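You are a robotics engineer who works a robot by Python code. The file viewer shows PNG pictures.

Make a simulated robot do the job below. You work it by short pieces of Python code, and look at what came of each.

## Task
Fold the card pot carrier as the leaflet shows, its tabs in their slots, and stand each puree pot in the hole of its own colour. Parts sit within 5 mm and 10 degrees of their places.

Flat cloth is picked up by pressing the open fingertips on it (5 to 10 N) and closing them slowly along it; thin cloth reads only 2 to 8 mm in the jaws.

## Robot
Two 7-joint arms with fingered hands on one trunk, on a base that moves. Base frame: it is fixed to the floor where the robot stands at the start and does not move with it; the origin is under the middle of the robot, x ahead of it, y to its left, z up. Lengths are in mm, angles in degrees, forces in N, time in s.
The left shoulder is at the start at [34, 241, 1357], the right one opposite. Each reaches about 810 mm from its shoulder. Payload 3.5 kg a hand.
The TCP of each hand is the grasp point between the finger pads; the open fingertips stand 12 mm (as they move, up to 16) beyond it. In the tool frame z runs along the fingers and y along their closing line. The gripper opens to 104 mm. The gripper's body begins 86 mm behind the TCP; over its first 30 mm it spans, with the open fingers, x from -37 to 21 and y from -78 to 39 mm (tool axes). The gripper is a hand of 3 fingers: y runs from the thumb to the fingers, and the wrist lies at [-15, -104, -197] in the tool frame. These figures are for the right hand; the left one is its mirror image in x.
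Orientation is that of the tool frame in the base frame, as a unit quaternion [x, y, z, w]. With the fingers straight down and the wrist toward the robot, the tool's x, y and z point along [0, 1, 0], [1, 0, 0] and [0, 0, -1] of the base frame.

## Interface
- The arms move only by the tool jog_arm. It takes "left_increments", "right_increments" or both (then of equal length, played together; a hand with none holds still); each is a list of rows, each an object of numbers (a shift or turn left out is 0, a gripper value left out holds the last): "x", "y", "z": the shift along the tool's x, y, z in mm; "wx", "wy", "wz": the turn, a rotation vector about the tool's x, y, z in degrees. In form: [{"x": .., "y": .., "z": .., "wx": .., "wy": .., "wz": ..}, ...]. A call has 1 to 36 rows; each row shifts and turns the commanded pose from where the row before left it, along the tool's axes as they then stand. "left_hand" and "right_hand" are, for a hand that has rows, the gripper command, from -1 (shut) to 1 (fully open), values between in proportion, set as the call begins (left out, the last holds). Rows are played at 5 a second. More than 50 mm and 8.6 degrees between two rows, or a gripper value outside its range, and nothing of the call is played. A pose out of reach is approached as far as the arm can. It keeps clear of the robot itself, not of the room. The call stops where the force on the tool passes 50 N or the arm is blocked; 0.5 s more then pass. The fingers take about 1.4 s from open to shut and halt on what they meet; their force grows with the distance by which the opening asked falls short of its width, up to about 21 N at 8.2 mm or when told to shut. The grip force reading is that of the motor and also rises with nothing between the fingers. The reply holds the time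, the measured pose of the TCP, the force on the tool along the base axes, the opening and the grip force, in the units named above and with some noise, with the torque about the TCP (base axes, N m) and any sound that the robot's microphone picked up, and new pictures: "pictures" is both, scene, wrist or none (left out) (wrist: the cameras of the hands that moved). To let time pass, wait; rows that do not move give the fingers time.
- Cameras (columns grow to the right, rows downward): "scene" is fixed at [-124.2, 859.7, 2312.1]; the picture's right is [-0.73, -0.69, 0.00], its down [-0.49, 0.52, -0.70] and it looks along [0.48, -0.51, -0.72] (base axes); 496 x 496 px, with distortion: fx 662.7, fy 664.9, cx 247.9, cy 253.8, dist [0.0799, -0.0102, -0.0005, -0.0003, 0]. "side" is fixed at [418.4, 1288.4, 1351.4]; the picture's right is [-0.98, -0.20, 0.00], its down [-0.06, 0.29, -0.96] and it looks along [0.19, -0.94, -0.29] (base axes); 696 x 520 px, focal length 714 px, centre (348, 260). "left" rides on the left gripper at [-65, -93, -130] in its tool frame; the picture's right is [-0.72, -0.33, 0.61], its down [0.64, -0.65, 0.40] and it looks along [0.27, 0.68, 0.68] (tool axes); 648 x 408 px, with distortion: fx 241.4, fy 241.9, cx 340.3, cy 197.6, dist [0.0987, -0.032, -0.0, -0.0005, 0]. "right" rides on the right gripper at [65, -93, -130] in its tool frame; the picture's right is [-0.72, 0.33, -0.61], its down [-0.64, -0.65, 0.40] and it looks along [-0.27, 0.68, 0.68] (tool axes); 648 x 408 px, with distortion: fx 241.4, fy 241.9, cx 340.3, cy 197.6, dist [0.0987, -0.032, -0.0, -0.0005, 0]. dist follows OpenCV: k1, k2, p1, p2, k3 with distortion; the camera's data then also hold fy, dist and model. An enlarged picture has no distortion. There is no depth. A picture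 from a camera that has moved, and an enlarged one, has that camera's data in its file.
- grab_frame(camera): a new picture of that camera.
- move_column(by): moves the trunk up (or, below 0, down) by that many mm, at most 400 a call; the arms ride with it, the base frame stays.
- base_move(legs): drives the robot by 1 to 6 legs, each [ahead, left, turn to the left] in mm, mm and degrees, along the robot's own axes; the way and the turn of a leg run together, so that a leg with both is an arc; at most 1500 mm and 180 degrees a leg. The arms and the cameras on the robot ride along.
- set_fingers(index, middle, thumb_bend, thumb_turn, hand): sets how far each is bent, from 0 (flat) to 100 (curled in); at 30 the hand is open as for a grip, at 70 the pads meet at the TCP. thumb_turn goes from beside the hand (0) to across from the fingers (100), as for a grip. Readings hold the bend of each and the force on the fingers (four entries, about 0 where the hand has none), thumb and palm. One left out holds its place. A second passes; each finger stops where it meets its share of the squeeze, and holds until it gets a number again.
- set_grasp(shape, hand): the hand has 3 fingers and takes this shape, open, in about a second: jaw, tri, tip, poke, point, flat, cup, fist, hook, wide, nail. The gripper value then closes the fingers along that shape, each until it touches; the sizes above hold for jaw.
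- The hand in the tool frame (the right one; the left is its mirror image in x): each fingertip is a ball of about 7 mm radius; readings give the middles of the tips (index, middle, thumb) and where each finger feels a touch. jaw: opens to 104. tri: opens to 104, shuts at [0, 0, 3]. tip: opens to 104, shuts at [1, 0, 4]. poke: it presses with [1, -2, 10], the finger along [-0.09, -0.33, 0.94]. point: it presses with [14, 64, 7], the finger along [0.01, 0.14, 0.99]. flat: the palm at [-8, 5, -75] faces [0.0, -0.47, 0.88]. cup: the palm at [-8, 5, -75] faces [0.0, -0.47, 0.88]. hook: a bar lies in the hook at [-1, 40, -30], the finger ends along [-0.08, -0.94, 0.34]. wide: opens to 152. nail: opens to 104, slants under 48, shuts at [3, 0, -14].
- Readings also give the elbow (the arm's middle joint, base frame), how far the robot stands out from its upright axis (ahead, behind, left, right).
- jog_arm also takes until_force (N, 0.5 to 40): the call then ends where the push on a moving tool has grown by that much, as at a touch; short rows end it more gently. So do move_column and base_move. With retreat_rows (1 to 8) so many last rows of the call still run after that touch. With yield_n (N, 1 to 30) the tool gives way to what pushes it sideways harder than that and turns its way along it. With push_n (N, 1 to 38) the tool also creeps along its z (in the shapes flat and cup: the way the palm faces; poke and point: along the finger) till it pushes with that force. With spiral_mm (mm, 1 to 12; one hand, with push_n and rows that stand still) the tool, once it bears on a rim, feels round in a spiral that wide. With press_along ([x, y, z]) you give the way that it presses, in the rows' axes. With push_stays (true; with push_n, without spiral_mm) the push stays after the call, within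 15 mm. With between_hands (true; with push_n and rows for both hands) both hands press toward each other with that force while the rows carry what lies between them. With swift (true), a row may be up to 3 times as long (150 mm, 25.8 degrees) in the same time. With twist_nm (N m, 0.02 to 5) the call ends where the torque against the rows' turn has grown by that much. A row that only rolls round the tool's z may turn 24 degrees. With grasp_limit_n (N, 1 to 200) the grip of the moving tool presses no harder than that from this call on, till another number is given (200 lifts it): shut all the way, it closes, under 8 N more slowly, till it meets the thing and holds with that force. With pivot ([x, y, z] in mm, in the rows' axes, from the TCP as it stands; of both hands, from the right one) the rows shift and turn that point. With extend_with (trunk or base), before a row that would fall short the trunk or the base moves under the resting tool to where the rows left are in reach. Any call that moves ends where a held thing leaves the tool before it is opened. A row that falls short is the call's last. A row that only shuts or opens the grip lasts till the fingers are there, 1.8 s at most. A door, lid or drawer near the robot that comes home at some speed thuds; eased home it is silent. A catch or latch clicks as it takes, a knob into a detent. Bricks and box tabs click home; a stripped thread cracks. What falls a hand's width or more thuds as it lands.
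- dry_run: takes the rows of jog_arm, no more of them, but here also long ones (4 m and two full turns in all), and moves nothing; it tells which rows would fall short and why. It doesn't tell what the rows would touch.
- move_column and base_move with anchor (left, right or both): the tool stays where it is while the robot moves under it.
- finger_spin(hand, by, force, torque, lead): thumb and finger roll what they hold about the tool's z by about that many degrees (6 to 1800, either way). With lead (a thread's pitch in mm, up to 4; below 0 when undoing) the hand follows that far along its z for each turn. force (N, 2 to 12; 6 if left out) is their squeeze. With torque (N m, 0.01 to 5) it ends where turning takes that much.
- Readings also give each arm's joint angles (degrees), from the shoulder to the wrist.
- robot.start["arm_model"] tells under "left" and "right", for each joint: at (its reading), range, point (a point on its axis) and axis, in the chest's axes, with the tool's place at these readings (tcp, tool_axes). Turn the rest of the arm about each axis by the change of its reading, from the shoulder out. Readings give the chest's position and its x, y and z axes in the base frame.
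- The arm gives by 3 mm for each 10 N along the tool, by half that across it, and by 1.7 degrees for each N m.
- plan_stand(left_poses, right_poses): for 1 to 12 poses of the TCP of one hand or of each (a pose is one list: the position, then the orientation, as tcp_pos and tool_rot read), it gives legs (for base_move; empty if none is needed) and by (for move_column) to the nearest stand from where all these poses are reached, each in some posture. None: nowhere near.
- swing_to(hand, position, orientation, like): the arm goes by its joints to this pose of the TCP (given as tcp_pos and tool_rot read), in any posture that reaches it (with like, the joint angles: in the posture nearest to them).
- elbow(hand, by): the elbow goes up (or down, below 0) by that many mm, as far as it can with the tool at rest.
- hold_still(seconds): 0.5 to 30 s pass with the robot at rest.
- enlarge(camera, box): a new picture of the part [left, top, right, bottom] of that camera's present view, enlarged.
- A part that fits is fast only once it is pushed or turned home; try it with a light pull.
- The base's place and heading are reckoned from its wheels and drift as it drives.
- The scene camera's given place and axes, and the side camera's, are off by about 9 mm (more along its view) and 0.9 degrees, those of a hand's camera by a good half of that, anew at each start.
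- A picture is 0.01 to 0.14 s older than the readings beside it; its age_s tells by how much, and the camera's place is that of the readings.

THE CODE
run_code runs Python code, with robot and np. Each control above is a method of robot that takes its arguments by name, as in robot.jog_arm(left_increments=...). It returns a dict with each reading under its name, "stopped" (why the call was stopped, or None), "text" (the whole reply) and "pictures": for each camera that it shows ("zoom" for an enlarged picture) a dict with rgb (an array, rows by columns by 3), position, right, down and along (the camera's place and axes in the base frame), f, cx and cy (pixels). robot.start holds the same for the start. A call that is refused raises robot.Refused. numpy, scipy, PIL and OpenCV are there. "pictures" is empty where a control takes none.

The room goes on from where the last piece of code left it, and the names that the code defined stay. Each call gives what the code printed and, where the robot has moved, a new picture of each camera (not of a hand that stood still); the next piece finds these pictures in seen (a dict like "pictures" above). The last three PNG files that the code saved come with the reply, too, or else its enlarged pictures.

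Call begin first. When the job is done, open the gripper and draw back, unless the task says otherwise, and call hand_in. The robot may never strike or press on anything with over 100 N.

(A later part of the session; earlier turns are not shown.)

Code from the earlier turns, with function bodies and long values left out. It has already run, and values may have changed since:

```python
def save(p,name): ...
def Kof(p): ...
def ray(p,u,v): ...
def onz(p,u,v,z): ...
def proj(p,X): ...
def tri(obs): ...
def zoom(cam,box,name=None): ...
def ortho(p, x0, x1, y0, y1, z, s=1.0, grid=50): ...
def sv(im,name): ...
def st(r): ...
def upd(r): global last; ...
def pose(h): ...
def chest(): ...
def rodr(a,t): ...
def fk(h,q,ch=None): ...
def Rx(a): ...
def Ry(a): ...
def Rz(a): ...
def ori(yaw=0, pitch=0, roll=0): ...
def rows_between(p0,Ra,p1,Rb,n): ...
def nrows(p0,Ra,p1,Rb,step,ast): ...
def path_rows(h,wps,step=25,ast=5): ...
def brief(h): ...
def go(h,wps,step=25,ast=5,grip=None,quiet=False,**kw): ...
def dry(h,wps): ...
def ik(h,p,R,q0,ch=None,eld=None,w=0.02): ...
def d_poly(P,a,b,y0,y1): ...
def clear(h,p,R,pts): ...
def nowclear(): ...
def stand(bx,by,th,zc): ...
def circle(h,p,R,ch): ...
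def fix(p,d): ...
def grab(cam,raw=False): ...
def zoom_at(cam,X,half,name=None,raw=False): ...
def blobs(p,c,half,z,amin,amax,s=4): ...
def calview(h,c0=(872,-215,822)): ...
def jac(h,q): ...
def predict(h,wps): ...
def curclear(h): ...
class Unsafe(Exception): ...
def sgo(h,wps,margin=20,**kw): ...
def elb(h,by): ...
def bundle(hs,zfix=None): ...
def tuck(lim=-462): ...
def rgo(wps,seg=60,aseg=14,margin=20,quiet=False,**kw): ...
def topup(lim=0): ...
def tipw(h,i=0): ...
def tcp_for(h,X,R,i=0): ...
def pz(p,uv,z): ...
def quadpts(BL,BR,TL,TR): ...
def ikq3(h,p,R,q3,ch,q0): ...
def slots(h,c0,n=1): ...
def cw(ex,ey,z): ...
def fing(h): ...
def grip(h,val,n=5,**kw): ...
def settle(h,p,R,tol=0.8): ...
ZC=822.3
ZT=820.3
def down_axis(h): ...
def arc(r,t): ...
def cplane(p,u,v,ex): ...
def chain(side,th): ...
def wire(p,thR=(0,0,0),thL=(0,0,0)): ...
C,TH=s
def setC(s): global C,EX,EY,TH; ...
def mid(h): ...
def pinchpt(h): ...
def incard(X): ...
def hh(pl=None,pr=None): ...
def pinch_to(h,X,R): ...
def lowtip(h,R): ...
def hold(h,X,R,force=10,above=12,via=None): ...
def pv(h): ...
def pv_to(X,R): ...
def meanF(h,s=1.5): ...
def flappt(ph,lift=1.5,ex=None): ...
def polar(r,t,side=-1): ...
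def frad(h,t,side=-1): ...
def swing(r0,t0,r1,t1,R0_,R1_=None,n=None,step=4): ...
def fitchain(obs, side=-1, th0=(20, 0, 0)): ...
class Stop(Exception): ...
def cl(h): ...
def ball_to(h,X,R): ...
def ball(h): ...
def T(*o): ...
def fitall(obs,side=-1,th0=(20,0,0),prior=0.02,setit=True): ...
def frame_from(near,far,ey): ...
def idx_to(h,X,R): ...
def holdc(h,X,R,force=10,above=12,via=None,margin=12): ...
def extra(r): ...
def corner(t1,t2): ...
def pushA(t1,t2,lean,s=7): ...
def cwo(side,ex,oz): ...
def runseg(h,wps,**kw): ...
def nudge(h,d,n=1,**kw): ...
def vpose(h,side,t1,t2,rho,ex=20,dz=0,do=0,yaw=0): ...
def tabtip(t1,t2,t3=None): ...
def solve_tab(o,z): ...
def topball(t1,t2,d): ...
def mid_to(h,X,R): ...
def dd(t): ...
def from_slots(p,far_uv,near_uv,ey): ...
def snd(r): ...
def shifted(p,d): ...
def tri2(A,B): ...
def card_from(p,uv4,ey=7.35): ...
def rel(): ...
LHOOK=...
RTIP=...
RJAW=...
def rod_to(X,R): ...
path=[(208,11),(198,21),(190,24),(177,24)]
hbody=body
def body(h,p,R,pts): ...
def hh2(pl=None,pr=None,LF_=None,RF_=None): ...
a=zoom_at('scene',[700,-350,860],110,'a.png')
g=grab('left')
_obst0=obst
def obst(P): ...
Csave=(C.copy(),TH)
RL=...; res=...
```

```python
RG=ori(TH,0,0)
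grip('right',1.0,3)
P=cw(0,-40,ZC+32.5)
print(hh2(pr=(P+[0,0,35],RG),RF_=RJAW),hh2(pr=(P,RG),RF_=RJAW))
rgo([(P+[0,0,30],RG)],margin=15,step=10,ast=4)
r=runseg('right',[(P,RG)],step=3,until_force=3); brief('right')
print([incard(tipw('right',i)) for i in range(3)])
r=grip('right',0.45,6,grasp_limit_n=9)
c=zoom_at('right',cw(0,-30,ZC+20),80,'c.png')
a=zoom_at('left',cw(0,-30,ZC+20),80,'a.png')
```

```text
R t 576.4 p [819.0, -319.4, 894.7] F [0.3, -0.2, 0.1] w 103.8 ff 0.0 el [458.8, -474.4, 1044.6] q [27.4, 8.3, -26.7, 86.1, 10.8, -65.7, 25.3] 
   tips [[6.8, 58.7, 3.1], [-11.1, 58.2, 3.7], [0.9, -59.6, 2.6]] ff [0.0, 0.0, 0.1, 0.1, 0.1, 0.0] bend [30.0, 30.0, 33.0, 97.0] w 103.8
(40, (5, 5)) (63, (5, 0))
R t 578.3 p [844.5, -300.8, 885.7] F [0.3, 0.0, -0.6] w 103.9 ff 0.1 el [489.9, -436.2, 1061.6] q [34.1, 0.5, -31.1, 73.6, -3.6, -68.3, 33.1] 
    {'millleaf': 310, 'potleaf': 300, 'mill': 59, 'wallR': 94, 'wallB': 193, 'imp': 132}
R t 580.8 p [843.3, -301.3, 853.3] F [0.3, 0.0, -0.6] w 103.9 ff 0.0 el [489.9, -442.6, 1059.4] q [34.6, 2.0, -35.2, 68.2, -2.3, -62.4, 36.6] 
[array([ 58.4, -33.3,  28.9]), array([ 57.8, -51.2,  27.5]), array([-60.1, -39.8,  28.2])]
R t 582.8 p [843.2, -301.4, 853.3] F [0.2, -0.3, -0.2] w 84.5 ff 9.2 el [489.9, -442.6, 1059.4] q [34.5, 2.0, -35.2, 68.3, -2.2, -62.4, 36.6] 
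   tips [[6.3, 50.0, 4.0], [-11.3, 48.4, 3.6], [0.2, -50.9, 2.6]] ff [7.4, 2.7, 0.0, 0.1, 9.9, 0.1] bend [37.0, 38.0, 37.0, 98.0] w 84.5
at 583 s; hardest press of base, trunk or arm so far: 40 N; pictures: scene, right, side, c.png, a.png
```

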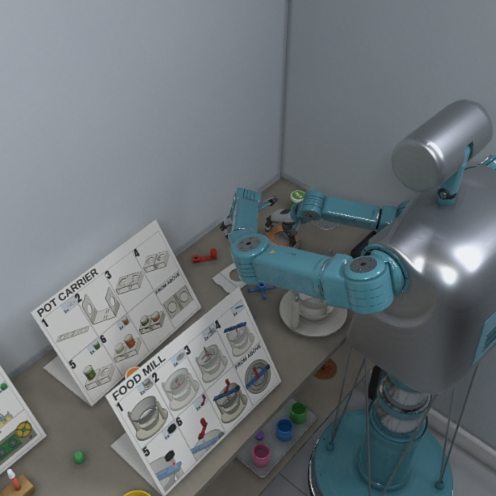

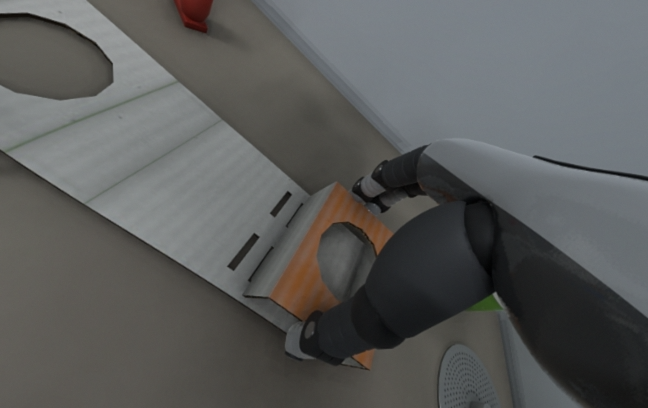

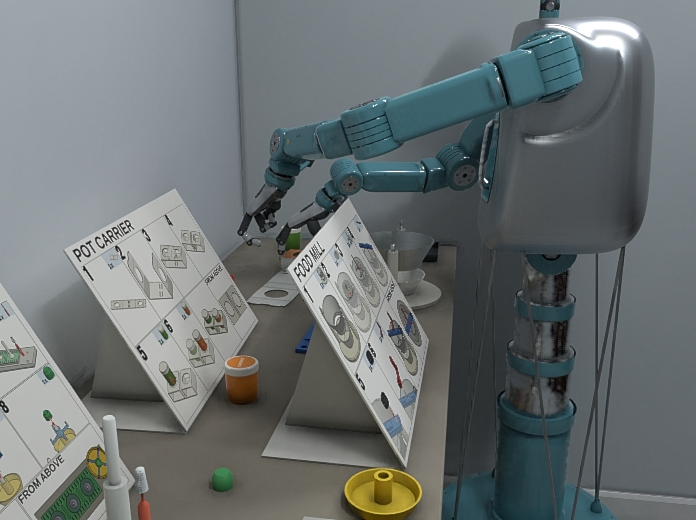

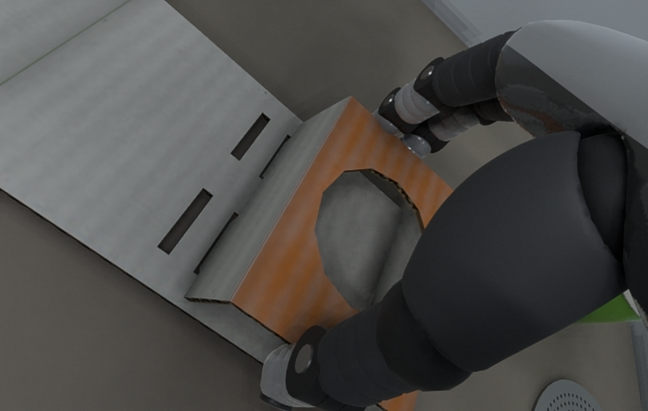

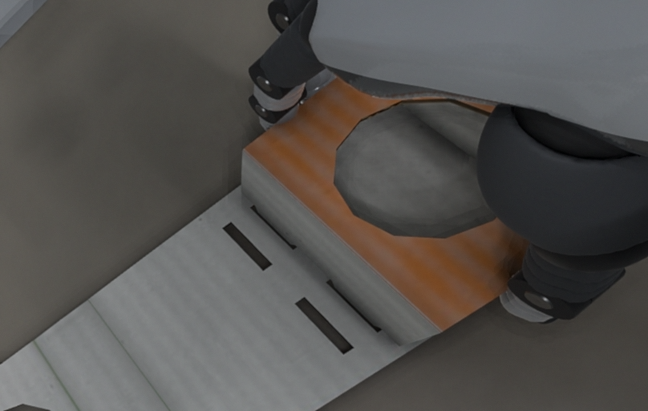

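```python
p,R=pose('right'); PG0=p.copy()
r=runseg('right',[(p+[0,0,22],R)],step=4); brief('right'); print(snd(r))
a=zoom_at('side',cw(0,100,ZC+20),130,'a.png')
r=runseg('right',[(p+[-2,-79,22],R)],step=8); brief('right'); fing('right')
b=zoom_at('side',cw(0,50,ZC+20),130,'b.png')
```

```text
R t 584.3 p [842.8, -302.5, 875.2] F [-0.7, -0.3, 0.0] w 85.3 ff 8.7 el [494.7, -445.5, 1061.4] q [34.9, 2.5, -34.6, 72.5, -1.4, -66.6, 35.6] 
[]
R t 586.9 p [841.0, -380.0, 875.2] F [-0.4, -0.5, 0.0] w 84.6 ff 8.6 el [482.7, -507.4, 1065.1] q [33.9, 14.7, -35.0, 78.3, 8.8, -64.8, 33.4] 
   tips [[7.6, 49.7, 4.0], [-11.3, 48.4, 3.6], [-0.8, -51.3, 3.2]] ff [7.6, 2.0, 0.1, 0.0, 9.4, 0.0] bend [37.0, 39.0, 37.0, 99.0] w 84.6
at 587 s; hardest press of base, trunk or arm so far: 40 N; pictures: scene, right, side, a.png, b.png
```

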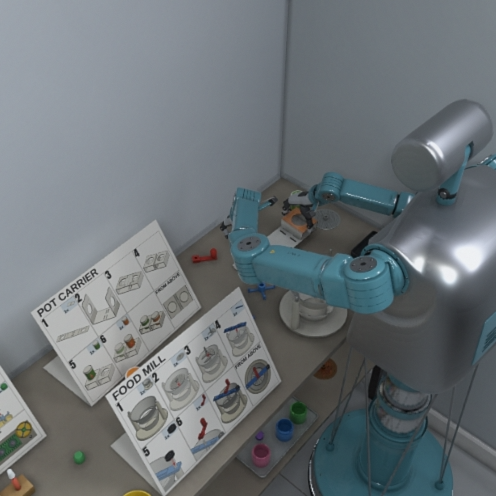

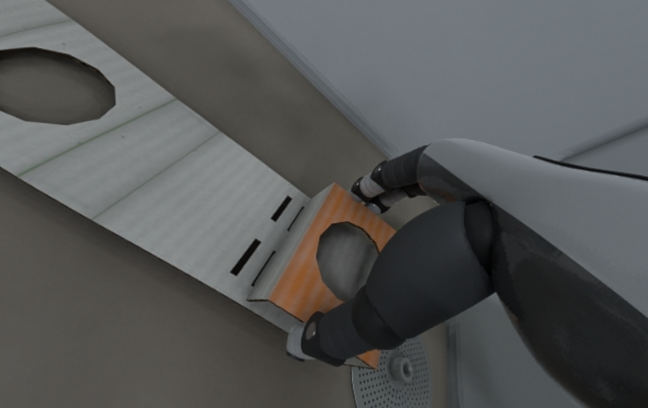

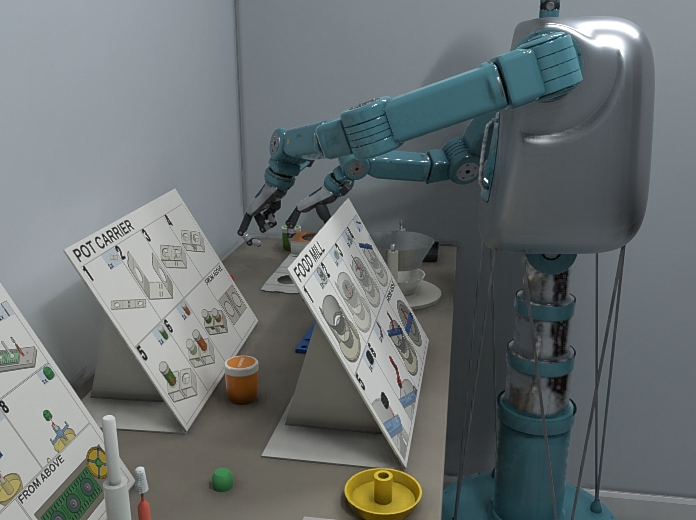

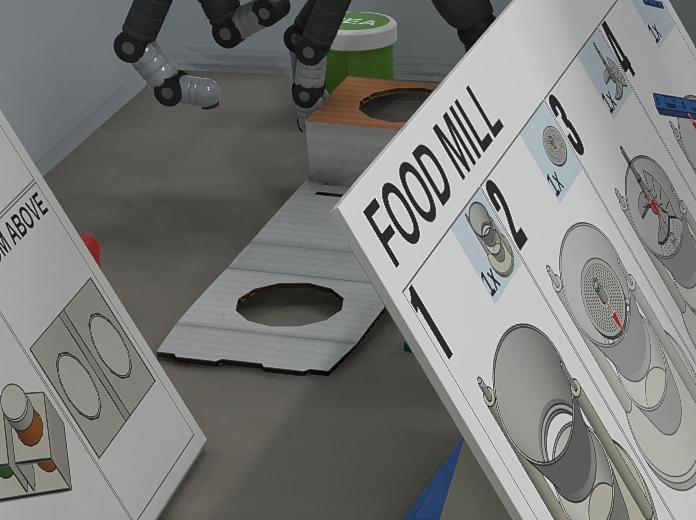

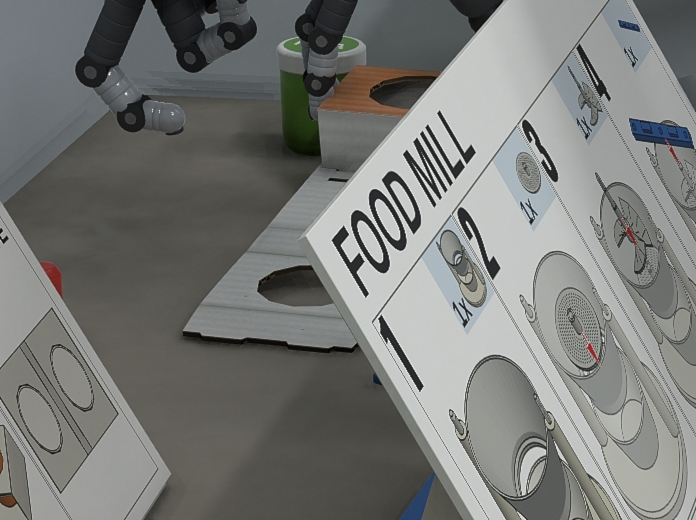

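```python
tuck(-450)
p,R=pose('right')
r=runseg('right',[(p+[0,0,-6],ori(TH,0,14))],step=4,ast=2.5); brief('right'); fing('right')
b=zoom_at('side',cw(0,50,ZC+20),130,'b.png')
save(grab('left'),'a.png')
```

```text
R t 590.1 p [841.8, -379.2, 868.9] F [0.4, 0.1, -0.9] w 84.9 ff 9.3 el [459.6, -488.6, 1045.2] q [27.1, 9.2, -16.4, 77.6, 17.0, -58.8, 19.0] 
   tips [[7.6, 49.7, 4.0], [-11.3, 45.7, 3.9], [-0.4, -50.7, 3.8]] ff [8.2, 0.8, 0.1, 0.0, 9.1, 0.0] bend [37.0, 40.0, 37.0, 98.0] w 84.9
at 590 s; hardest press of base, trunk or arm so far: 40 N; pictures: scene, right, side, b.png, a.png
```

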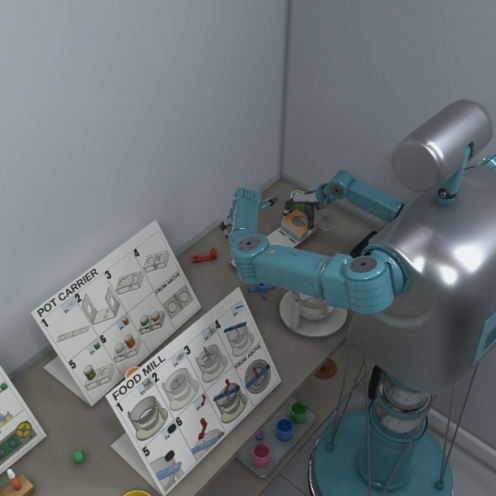

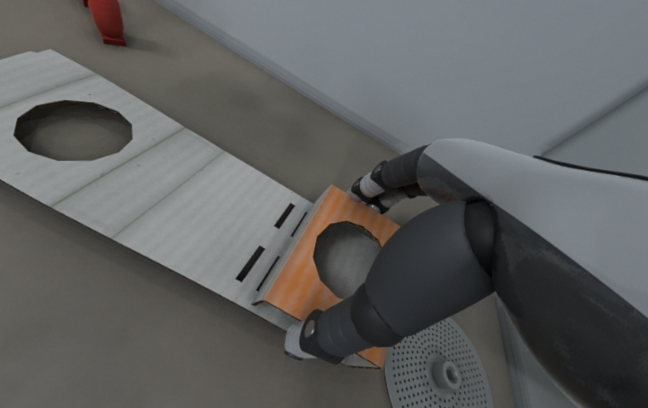

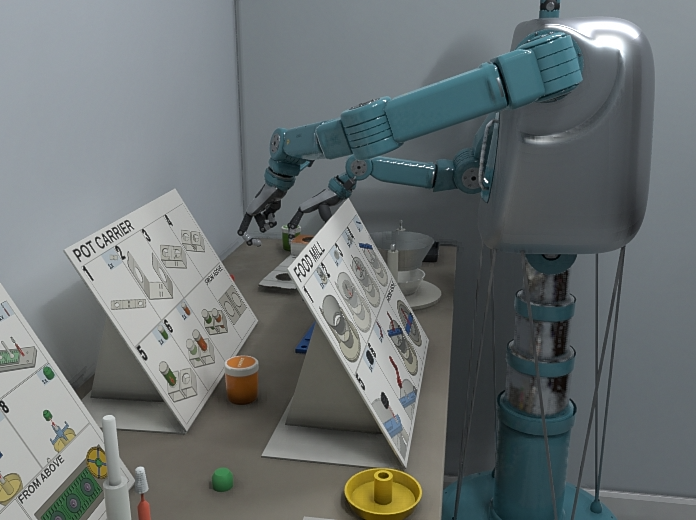

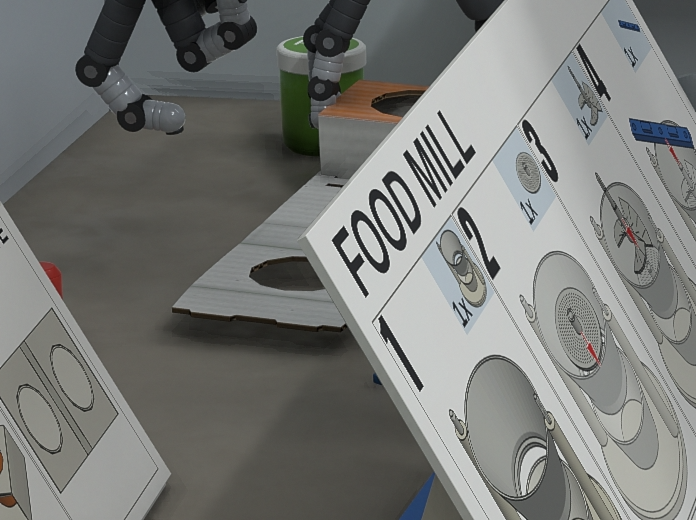

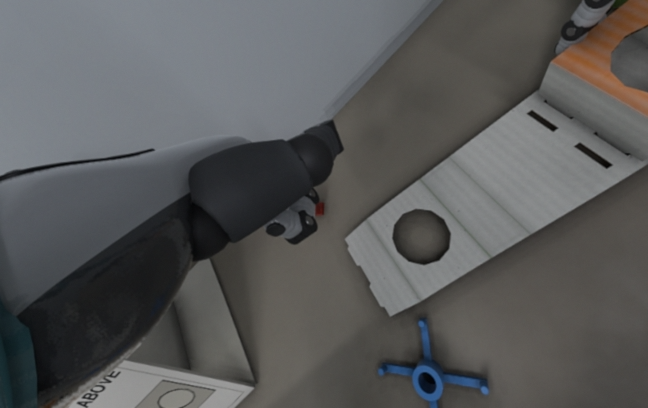

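```python
p,R=pose('right')
r=runseg('right',[(p+[0,0,12],None)],step=3); brief('right'); fing('right')
setC((np.array([843.,-340.]),-3.5))
a=zoom_at('left',cw(0,190,ZC+20),70,'a.png'); c=zoom_at('right',cw(0,170,ZC+20),70,'c.png')
b=zoom_at('side',cw(30,200,ZC+20),70,'b.png')
```

```text
R t 592.0 p [841.2, -380.2, 879.2] F [-0.5, 0.6, 0.2] w 84.1 ff 9.3 el [457.0, -481.5, 1043.1] q [27.0, 7.8, -14.1, 79.3, 15.9, -61.4, 17.5] 
   tips [[6.4, 50.4, 4.0], [-11.3, 45.7, 3.9], [-0.4, -50.7, 3.8]] ff [9.1, 0.6, 0.0, 0.1, 9.8, 0.0] bend [37.0, 40.0, 37.0, 98.0] w 84.1
at 592 s; hardest press of base, trunk or arm so far: 40 N; pictures: scene, right, side, a.png, c.png, b.png
```

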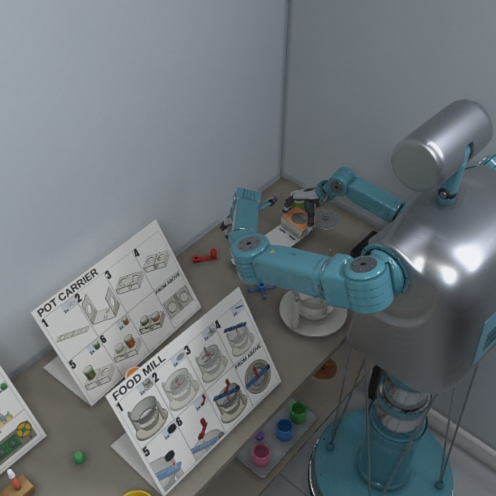

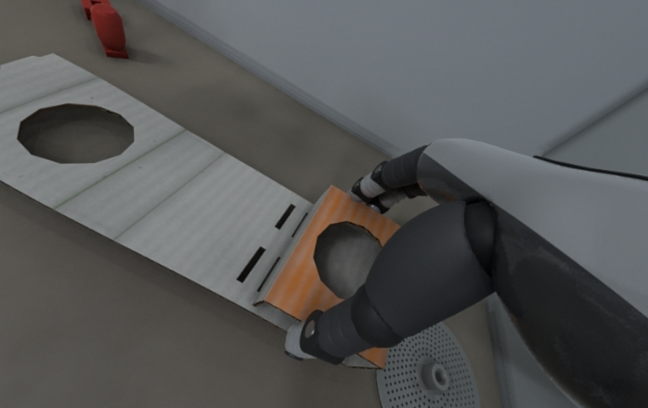

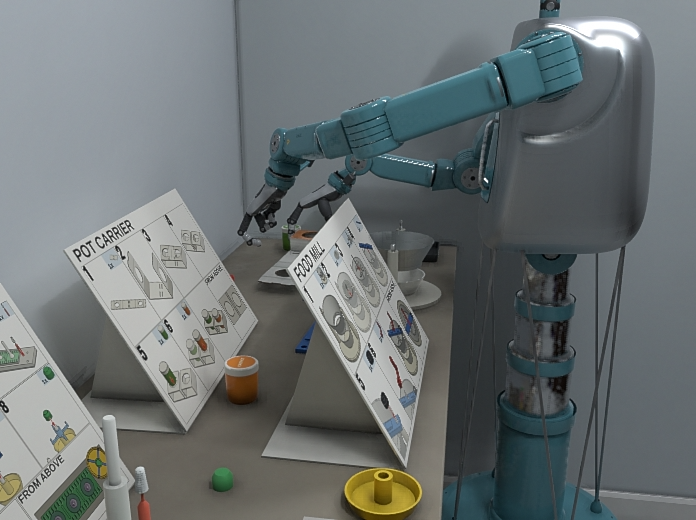

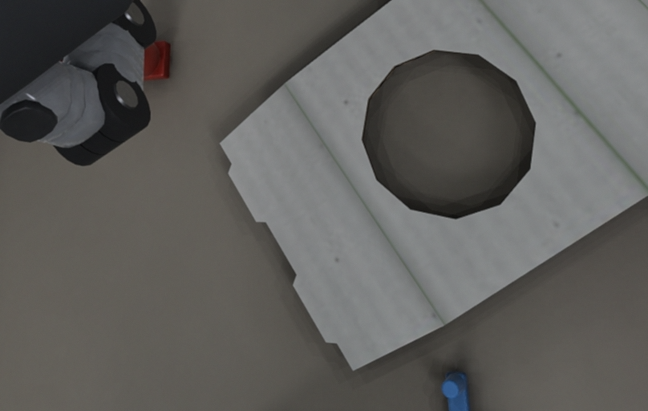

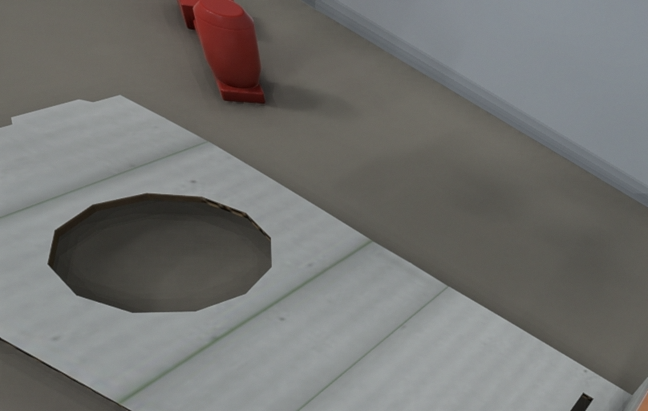

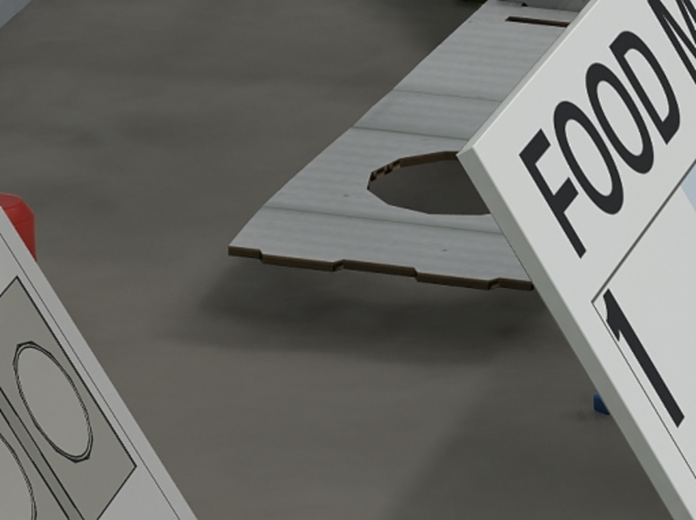

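```python
E,e_=tri([(a,220,143),(c,121,95),(b,229,246)]); print(E,e_,incard(E))
K,e_=tri([(a,285,83),(c,210,141),(b,264,206)]); print(K,e_,incard(K))
print(incard(onz(a,353,370,E[2])),incard(onz(a,445,324,K[2])))
print('crank',onz(c,222,100,ZT),onz(c,266,102,ZT),'peg',onz(a,450,388,ZT+12))
```

```text
[ 904.4 -128.8  844.7] [6.9, 4.7, 11.4] [ 48.4 214.6  22.4]
[ 905.6 -161.9  845.4] [7.0, 4.5, 11.2] [ 51.6 181.6  23.1]
[-44.4 210.2  22.4] [-47.3 178.1  23.1]
crank [ 946.3 -120.   820.3] [ 960.3 -129.1  820.3] peg [ 792.4 -146.4  832.3]
at 592 s; hardest press of base, trunk or arm so far: 40 N; pictures: none, as the robot has not moved
```

```python
E,e_=tri([(a,220,143),(c,121,95)]); print(E,e_,incard(E))
K,e_=tri([(a,285,83),(c,210,141)]); print(K,e_,incard(K))
Kn=onz(a,445,324,K[2]); print(incard(onz(a,353,370,E[2])),incard(Kn),np.linalg.norm(K-Kn))
d=K-Kn; th_=np.degrees(np.arctan2(d[1],d[0])); m=(K+Kn)/2; print(th_,m)
RL=ori(TH,-15,-10)
P1,_=rod_to(cw(40,232,ZT+60),RL); P2,_=rod_to(cw(40,232,ZT+12),RL)
print(predict('left',[(P1,RL),(P2,RL)]))
r=sgo('left',[(P1,RL)],margin=12,step=12,ast=3)
r=sgo('left',[(P2,RL)],margin=12,step=4,until_force=2.5)
print(incard(tipw('left',1)))
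b=zoom_at('side',cw(40,220,ZC+20),70,'b.png'); c=zoom_at('right',cw(20,190,ZC+20),70,'c.png')
```

```text
[ 897.2 -132.2  845.6] [0.3, 0.3] [ 41.5 210.7  23.3]
[ 898.3 -164.9  846.6] [0.4, 0.4] [ 44.5 178.1  24.3]
[-44.4 209.9  23.3] [-47.3 177.9  24.3] 91.7927918939511
-3.3344070262221064 [ 852.5 -162.2  846.6]
({'millleaf': 18, 'potleaf': 108, 'mill': 80, 'wallR': 371, 'wallB': 152, 'imp': 194}, np.float64(8.75816406125012e-05), array([ 592. ,   67.3, 1158.7]), array([ 63.2,  12.4, -85.1,  44.5,  64.1, -44.5,  38.3]))
L t 593.3 p [860.2, -119.7, 880.4] F [0.1, 0.3, 0.3] w 42.4 ff 0.0 el [597.2, 94.8, 1177.1] q [66.8, 17.9, -84.1, 56.5, 62.0, -51.0, 44.1] 
   elbow forecast [ 598.6   95.6 1179.8] min clear millleaf 29
L t 596.1 p [858.8, -117.1, 833.2] F [0.5, 0.3, 0.0] w 42.5 ff 0.0 el [593.2, 69.8, 1162.7] q [63.4, 13.0, -85.6, 45.1, 64.5, -44.2, 38.6] 
   elbow forecast [ 591.5   67.4 1157.5] min clear millleaf 17
[ 39.8 233.5   9.5]
at 596 s; hardest press of base, trunk or arm so far: 40 N; pictures: scene, left, side, b.png, c.png
```

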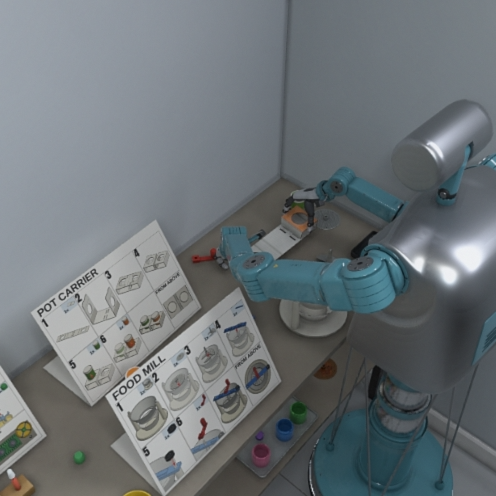

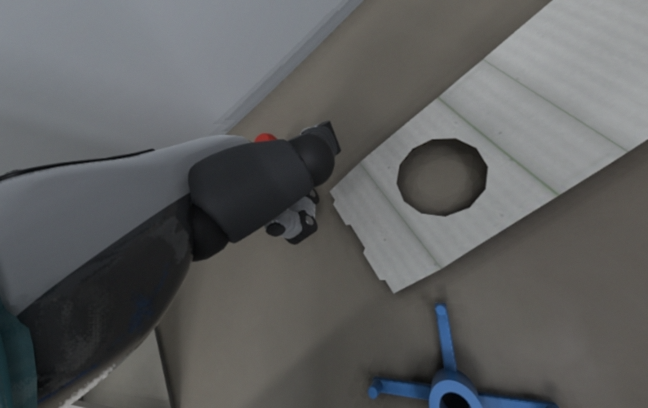

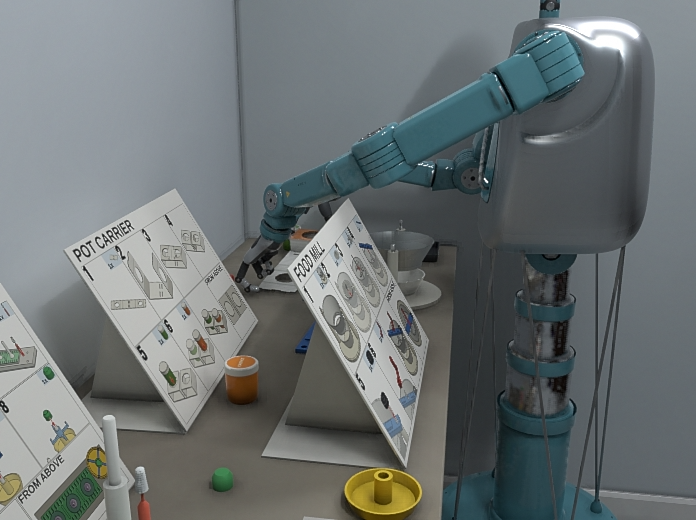

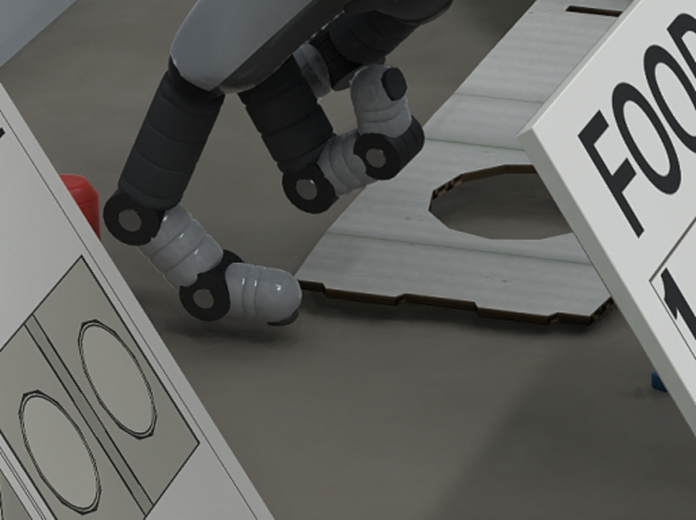

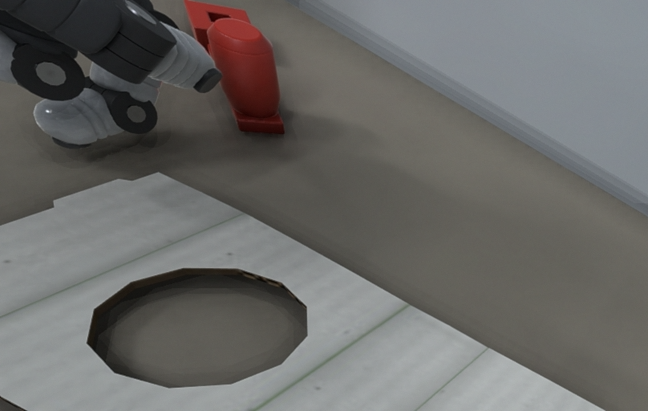

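```python
setC((m[:2]-181*np.array([-np.sin(np.radians(th_)),np.cos(np.radians(th_))]),th_)); print(C,TH)
RL=ori(TH,-15,-10)
r=sgo('left',[rod_to(cw(31,205,ZT+12),RL)],margin=12,step=3,until_force=2.5); print(incard(tipw('left',1)))
b=zoom_at('side',cw(40,200,ZC+20),70,'a.png')
tuck(-460)
p,R=pose('right')
r=sgo('right',[((p[0],p[1],PG0[2]+3),ori(TH,0,8))],margin=10,step=2.5,ast=1.5,until_force=2.5)
b=zoom_at('side',cw(40,200,ZC+20),70,'b.png'); c=zoom_at('right',cw(0,100,ZC+10),130,'c.png')
```

```text
[ 842.  -342.9] -3.3344070262221064
L t 599.0 p [845.7, -147.6, 834.6] F [-0.3, -0.5, -0.4] w 42.5 ff 0.1 el [591.8, 57.6, 1159.4] q [63.2, 10.7, -86.5, 47.5, 60.3, -46.0, 44.9] 
   elbow forecast [ 591.3   56.1 1158.3] min clear millleaf 28
[ 30.  205.2  10.7]
R t 602.2 p [840.3, -380.0, 858.2] F [0.2, 0.8, -0.1] w 83.9 ff 9.0 el [464.1, -481.0, 1046.3] q [28.1, 8.1, -19.5, 75.7, 9.9, -59.6, 21.9] 
   elbow forecast [ 455.2 -434.  1041.2] min clear wallR 51
at 602 s; hardest press of base, trunk or arm so far: 40 N; pictures: scene, right, left, side, a.png, b.png, c.png
```

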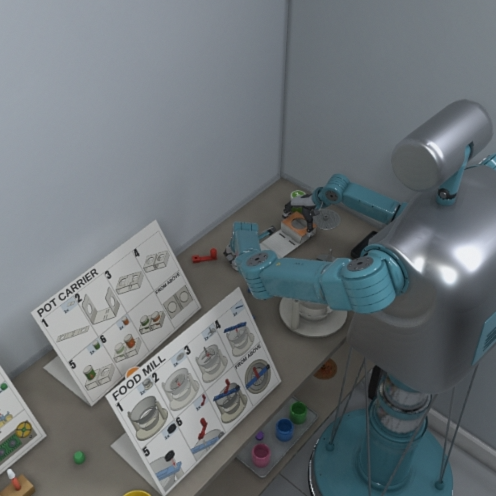

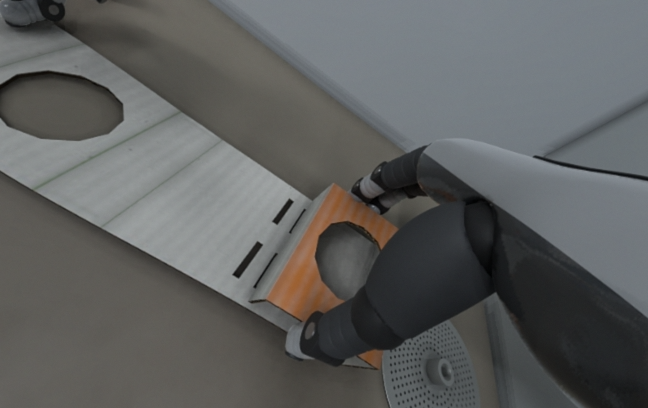

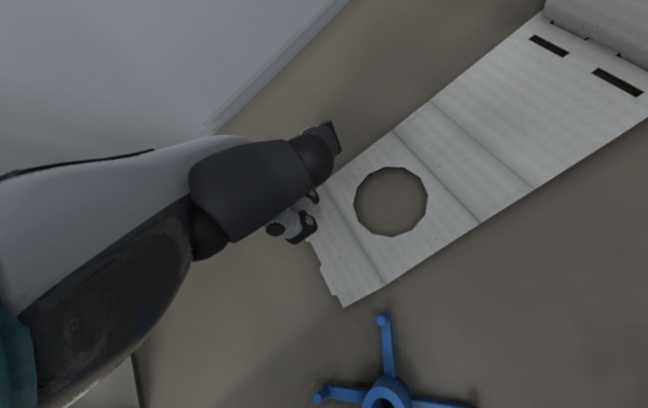

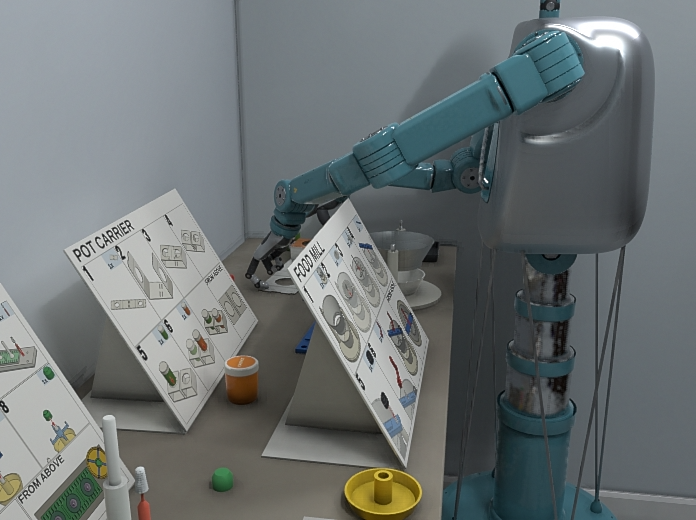

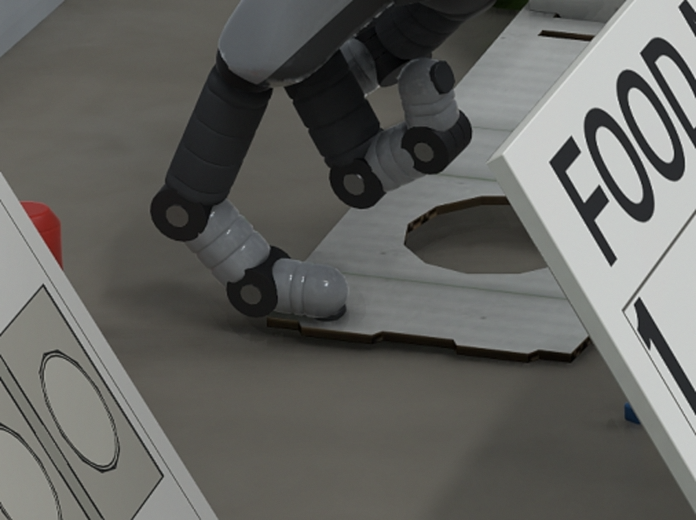

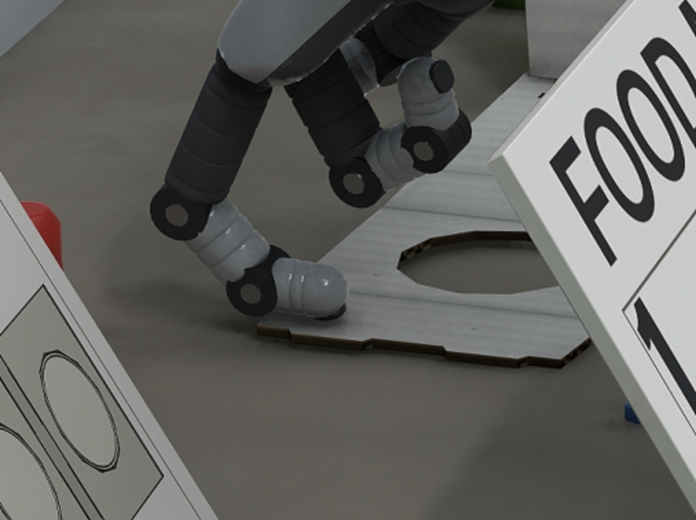

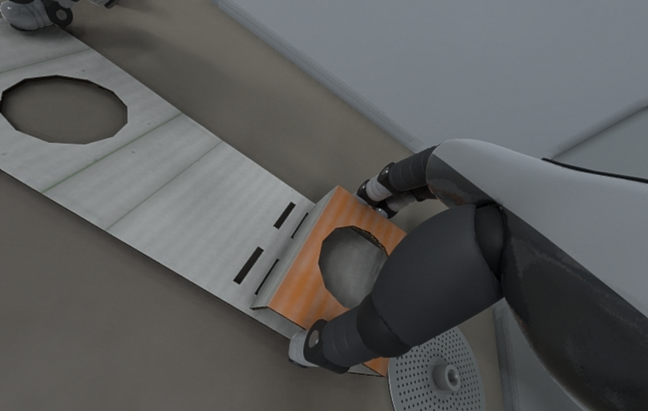

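```python
r=sgo('left',[rod_to(cw(31,229,ZT+12),RL)],margin=12,step=6); print(incard(tipw('left',1)))
r=grip('right',0.3,3,grasp_limit_n=14)
def both(wl,wr,**kw):
    pass
pL,_=pose('left'); pR,RR=pose('right')
rowsR=path_rows('right',[(pR+[0,0,22],ori(TH,0,17))],4.5,2)
rowsL=path_rows('left',[rod_to(cw(31,205,ZT+11),RL)],6,3)
print(len(rowsR),len(rowsL))
n1=len(rowsR); 
r=upd(robot.jog_arm(right_increments=rowsR+[{}]*(len(rowsL)+1),left_increments=[{}]*(n1+1)+rowsL)); extra(r); brief('left'); brief('right')
b=zoom_at('side',cw(40,200,ZC+20),70,'b.png'); c=zoom_at('right',cw(0,150,ZC+10),100,'c.png')
```

```text
L t 603.3 p [848.5, -125.0, 835.0] F [0.6, 0.9, -0.7] w 42.5 ff 0.2 el [590.6, 73.8, 1157.1] q [62.7, 14.0, -85.6, 49.4, 61.0, -45.2, 42.8] 
   elbow forecast [ 589.    75.1 1157.8] min clear millleaf 14
[ 31.6 227.8  11.2]
R t 604.0 p [840.4, -380.1, 858.2] F [-0.2, 0.5, 0.4] w 80.7 ff 14.0 el [462.6, -480.3, 1046.3] q [28.1, 8.1, -19.5, 75.7, 9.9, -59.5, 21.8] 
   tips [[7.8, 49.0, 4.6], [-10.7, 45.5, 3.7], [-0.5, -49.7, 2.7]] ff [12.1, 2.2, 0.1, 0.0, 14.3, 0.0] bend [38.0, 41.0, 39.0, 99.0] w 80.7
5 4
L t 606.6 p [847.0, -144.3, 833.0] F [0.2, 3.1, 0.8] w 42.5 ff 1.8 el [592.7, 58.0, 1153.7] q [62.6, 10.7, -85.7, 47.2, 59.0, -45.8, 45.3] 
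R t 606.6 p [840.0, -381.0, 881.0] F [-0.2, -2.6, 1.5] w 81.7 ff 14.1 el [461.7, -509.4, 1049.8] q [28.4, 13.8, -20.4, 79.1, 22.6, -58.5, 23.7]
at 607 s; hardest press of base, trunk or arm so far: 40 N; pictures: scene, right, left, side, b.png, c.png
```

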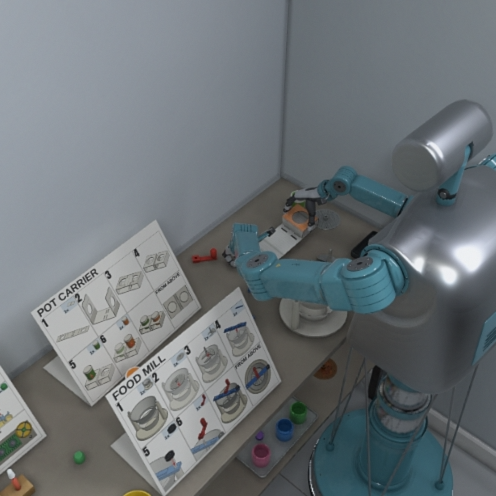

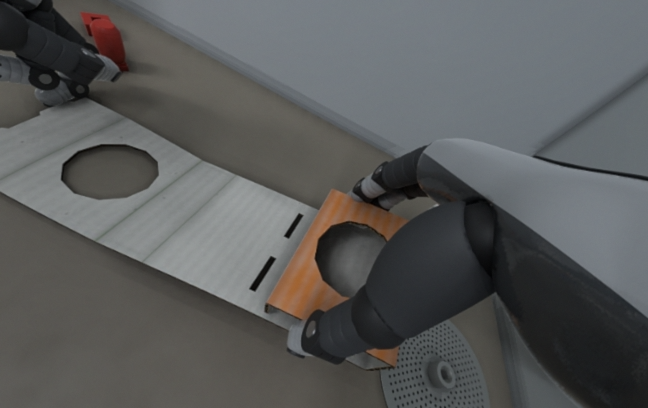

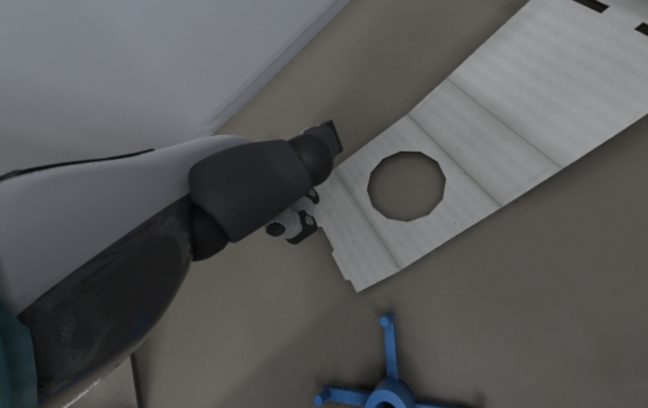

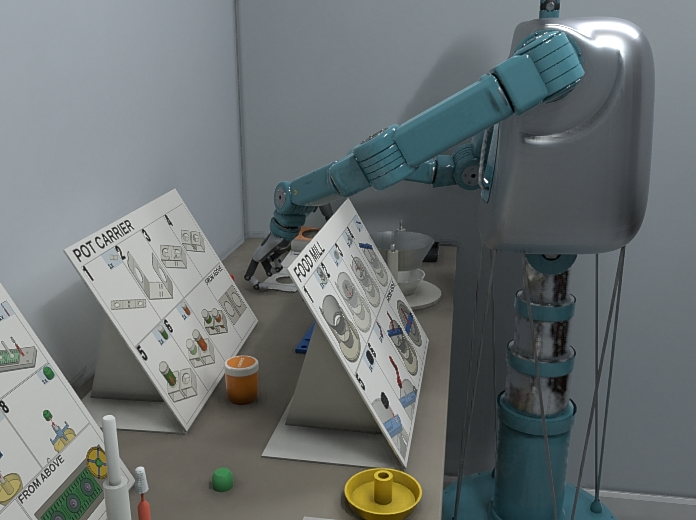

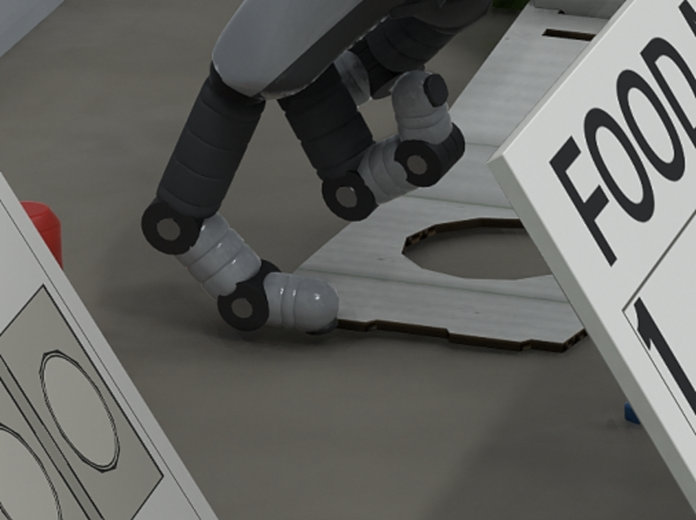

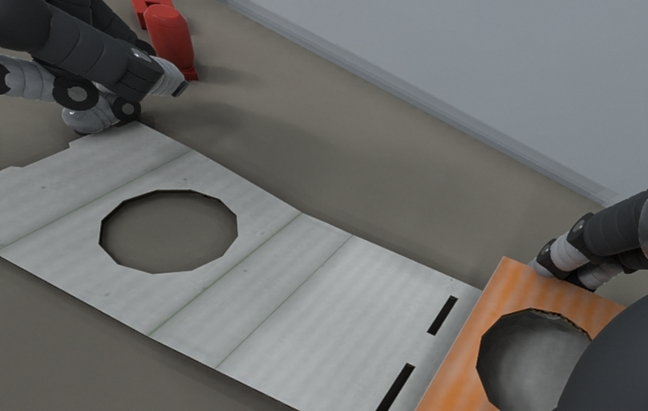

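```python
r=sgo('left',[rod_to(cw(31,227,ZT+13),RL)],margin=10,step=6)
r=sgo('left',[rod_to(cw(38,222,ZT+60),RL)],margin=10,step=10)
tuck(-460)
p,R=pose('right')
r=sgo('right',[((p[0],p[1]+3,915),ori(TH,0,10))],margin=10,step=7,ast=2); tuck(-470)
a=zoom_at('left',cw(0,110,ZC+20),110,'a.png'); c=zoom_at('right',cw(0,110,ZC+20),100,'c.png'); b=zoom_at('side',cw(30,150,ZC+30),110,'b.png')
```

```text
L t 607.8 p [846.7, -128.0, 833.7] F [0.4, -0.5, 0.3] w 42.5 ff 0.0 el [596.3, 72.4, 1159.4] q [63.6, 13.6, -87.6, 49.0, 62.7, -44.6, 43.3] 
   elbow forecast [ 588.7   74.5 1156.6] min clear millleaf 17
L t 609.2 p [855.6, -131.8, 881.6] F [-0.4, 0.4, -0.4] w 42.5 ff 0.1 el [598.0, 89.2, 1176.0] q [67.8, 16.8, -86.3, 57.3, 61.4, -51.0, 47.2] 
   elbow forecast [ 600.    89.5 1181.7] min clear millleaf 34
R t 611.3 p [842.4, -376.4, 914.5] F [0.0, -0.9, 0.2] w 79.7 ff 13.7 el [470.5, -501.5, 1054.0] q [30.7, 12.8, -22.7, 85.1, 15.2, -68.1, 27.0] 
   elbow forecast [ 467.9 -486.3 1050.4] min clear wallR 26
at 612 s; hardest press of base, trunk or arm so far: 40 N; pictures: scene, right, left, side, a.png, c.png, b.png
```

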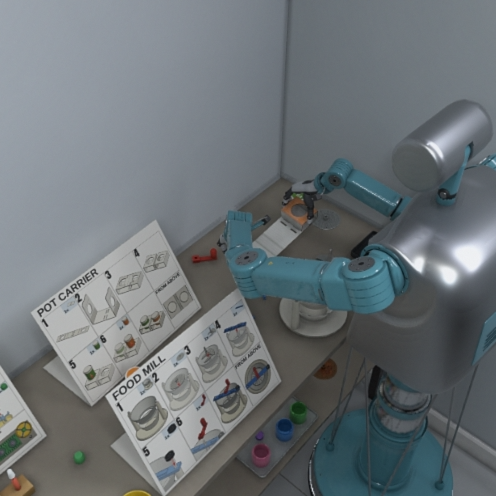

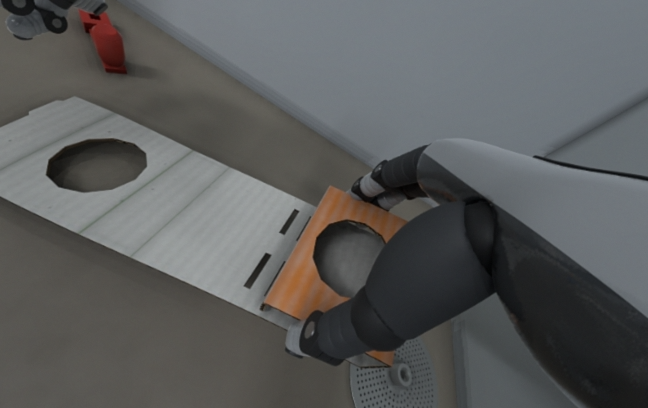

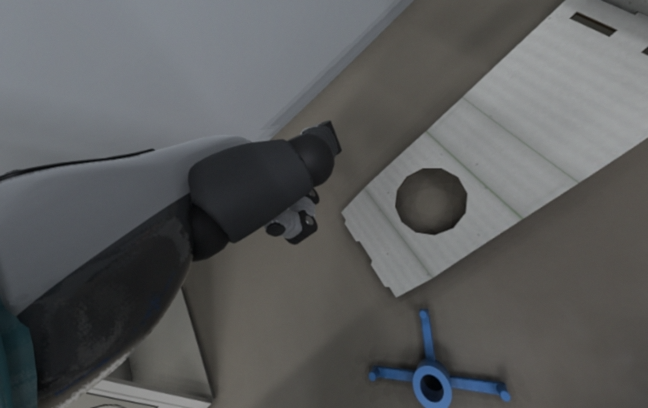

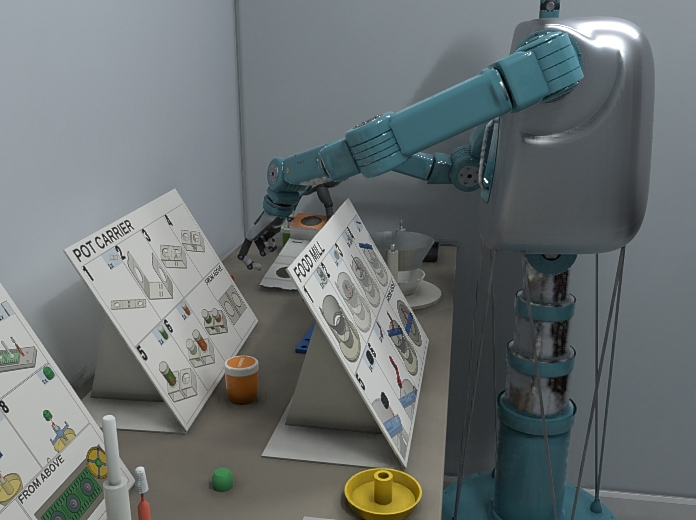

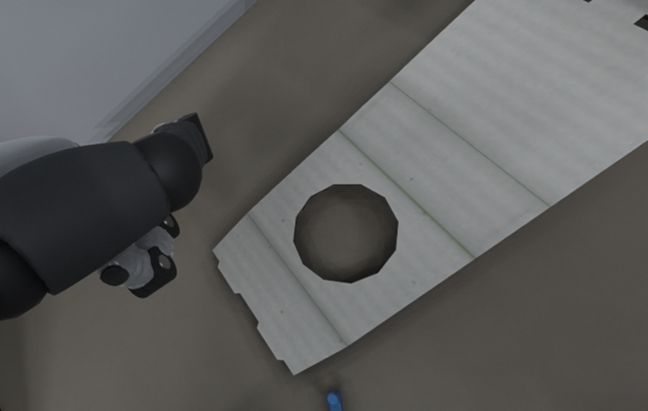

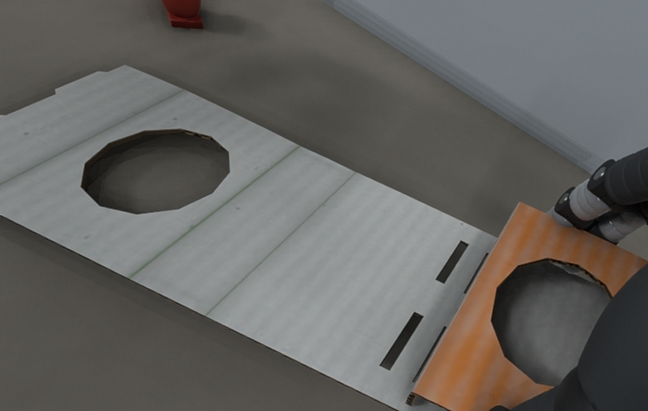

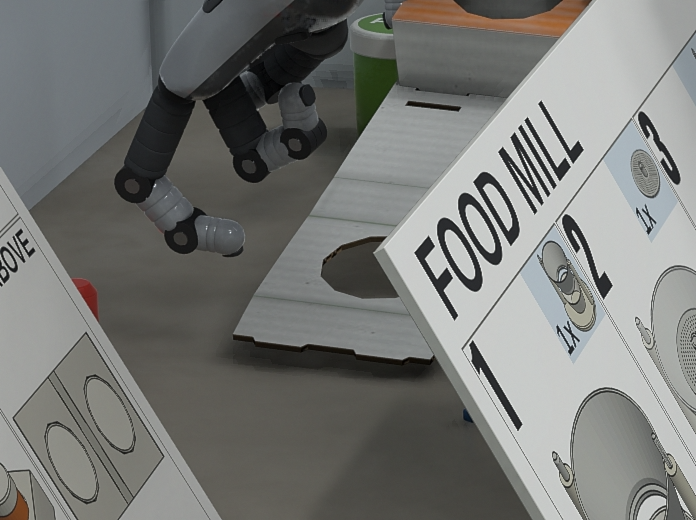

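```python
for nm,ua,uc in [('end',(213,250),(125,65)),('h3',(248,212),(183,88)),('h2',(339,128),(300,145)),('h1',(390,82),(357,171))]:
    X,e_=tri([(a,*ua),(c,*uc)]); print(nm,incard(X),e_)
for nm,ua,uc in [('h2n',(475,257),(131,277)),('h1n',(551,205),(206,316))]:
    X,e_=tri([(a,*ua),(c,*uc)]); print(nm,incard(X),e_)
brief('right'); fing('right')
```

```text
end [ 43.7 203.   10.4] [0.6, 0.6]
h3 [ 45.9 171.2  19.1] [0.7, 0.7]
h2 [ 46.7 104.2  33.1] [0.6, 0.6]
h1 [47.2 71.9 40.2] [0.1, 0.1]
h2n [-43.6 103.1  27.6] [0.6, 0.6]
h1n [-44.   70.4  35.9] [0.9, 0.9]
R t 611.9 p [842.6, -376.0, 914.3] F [0.0, 0.5, -1.4] w 79.7 ff 14.0 el [469.2, -489.1, 1052.7] q [29.4, 9.0, -17.7, 85.0, 12.6, -69.1, 22.4] 
   tips [[6.9, 49.7, 3.9], [-11.6, 43.4, 3.5], [0.8, -50.0, 3.2]] ff [13.1, 0.3, 0.0, 0.1, 13.6, 0.0] bend [37.0, 43.0, 39.0, 98.0] w 79.7
at 612 s; hardest press of base, trunk or arm so far: 40 N; pictures: none, as the robot has not moved
```

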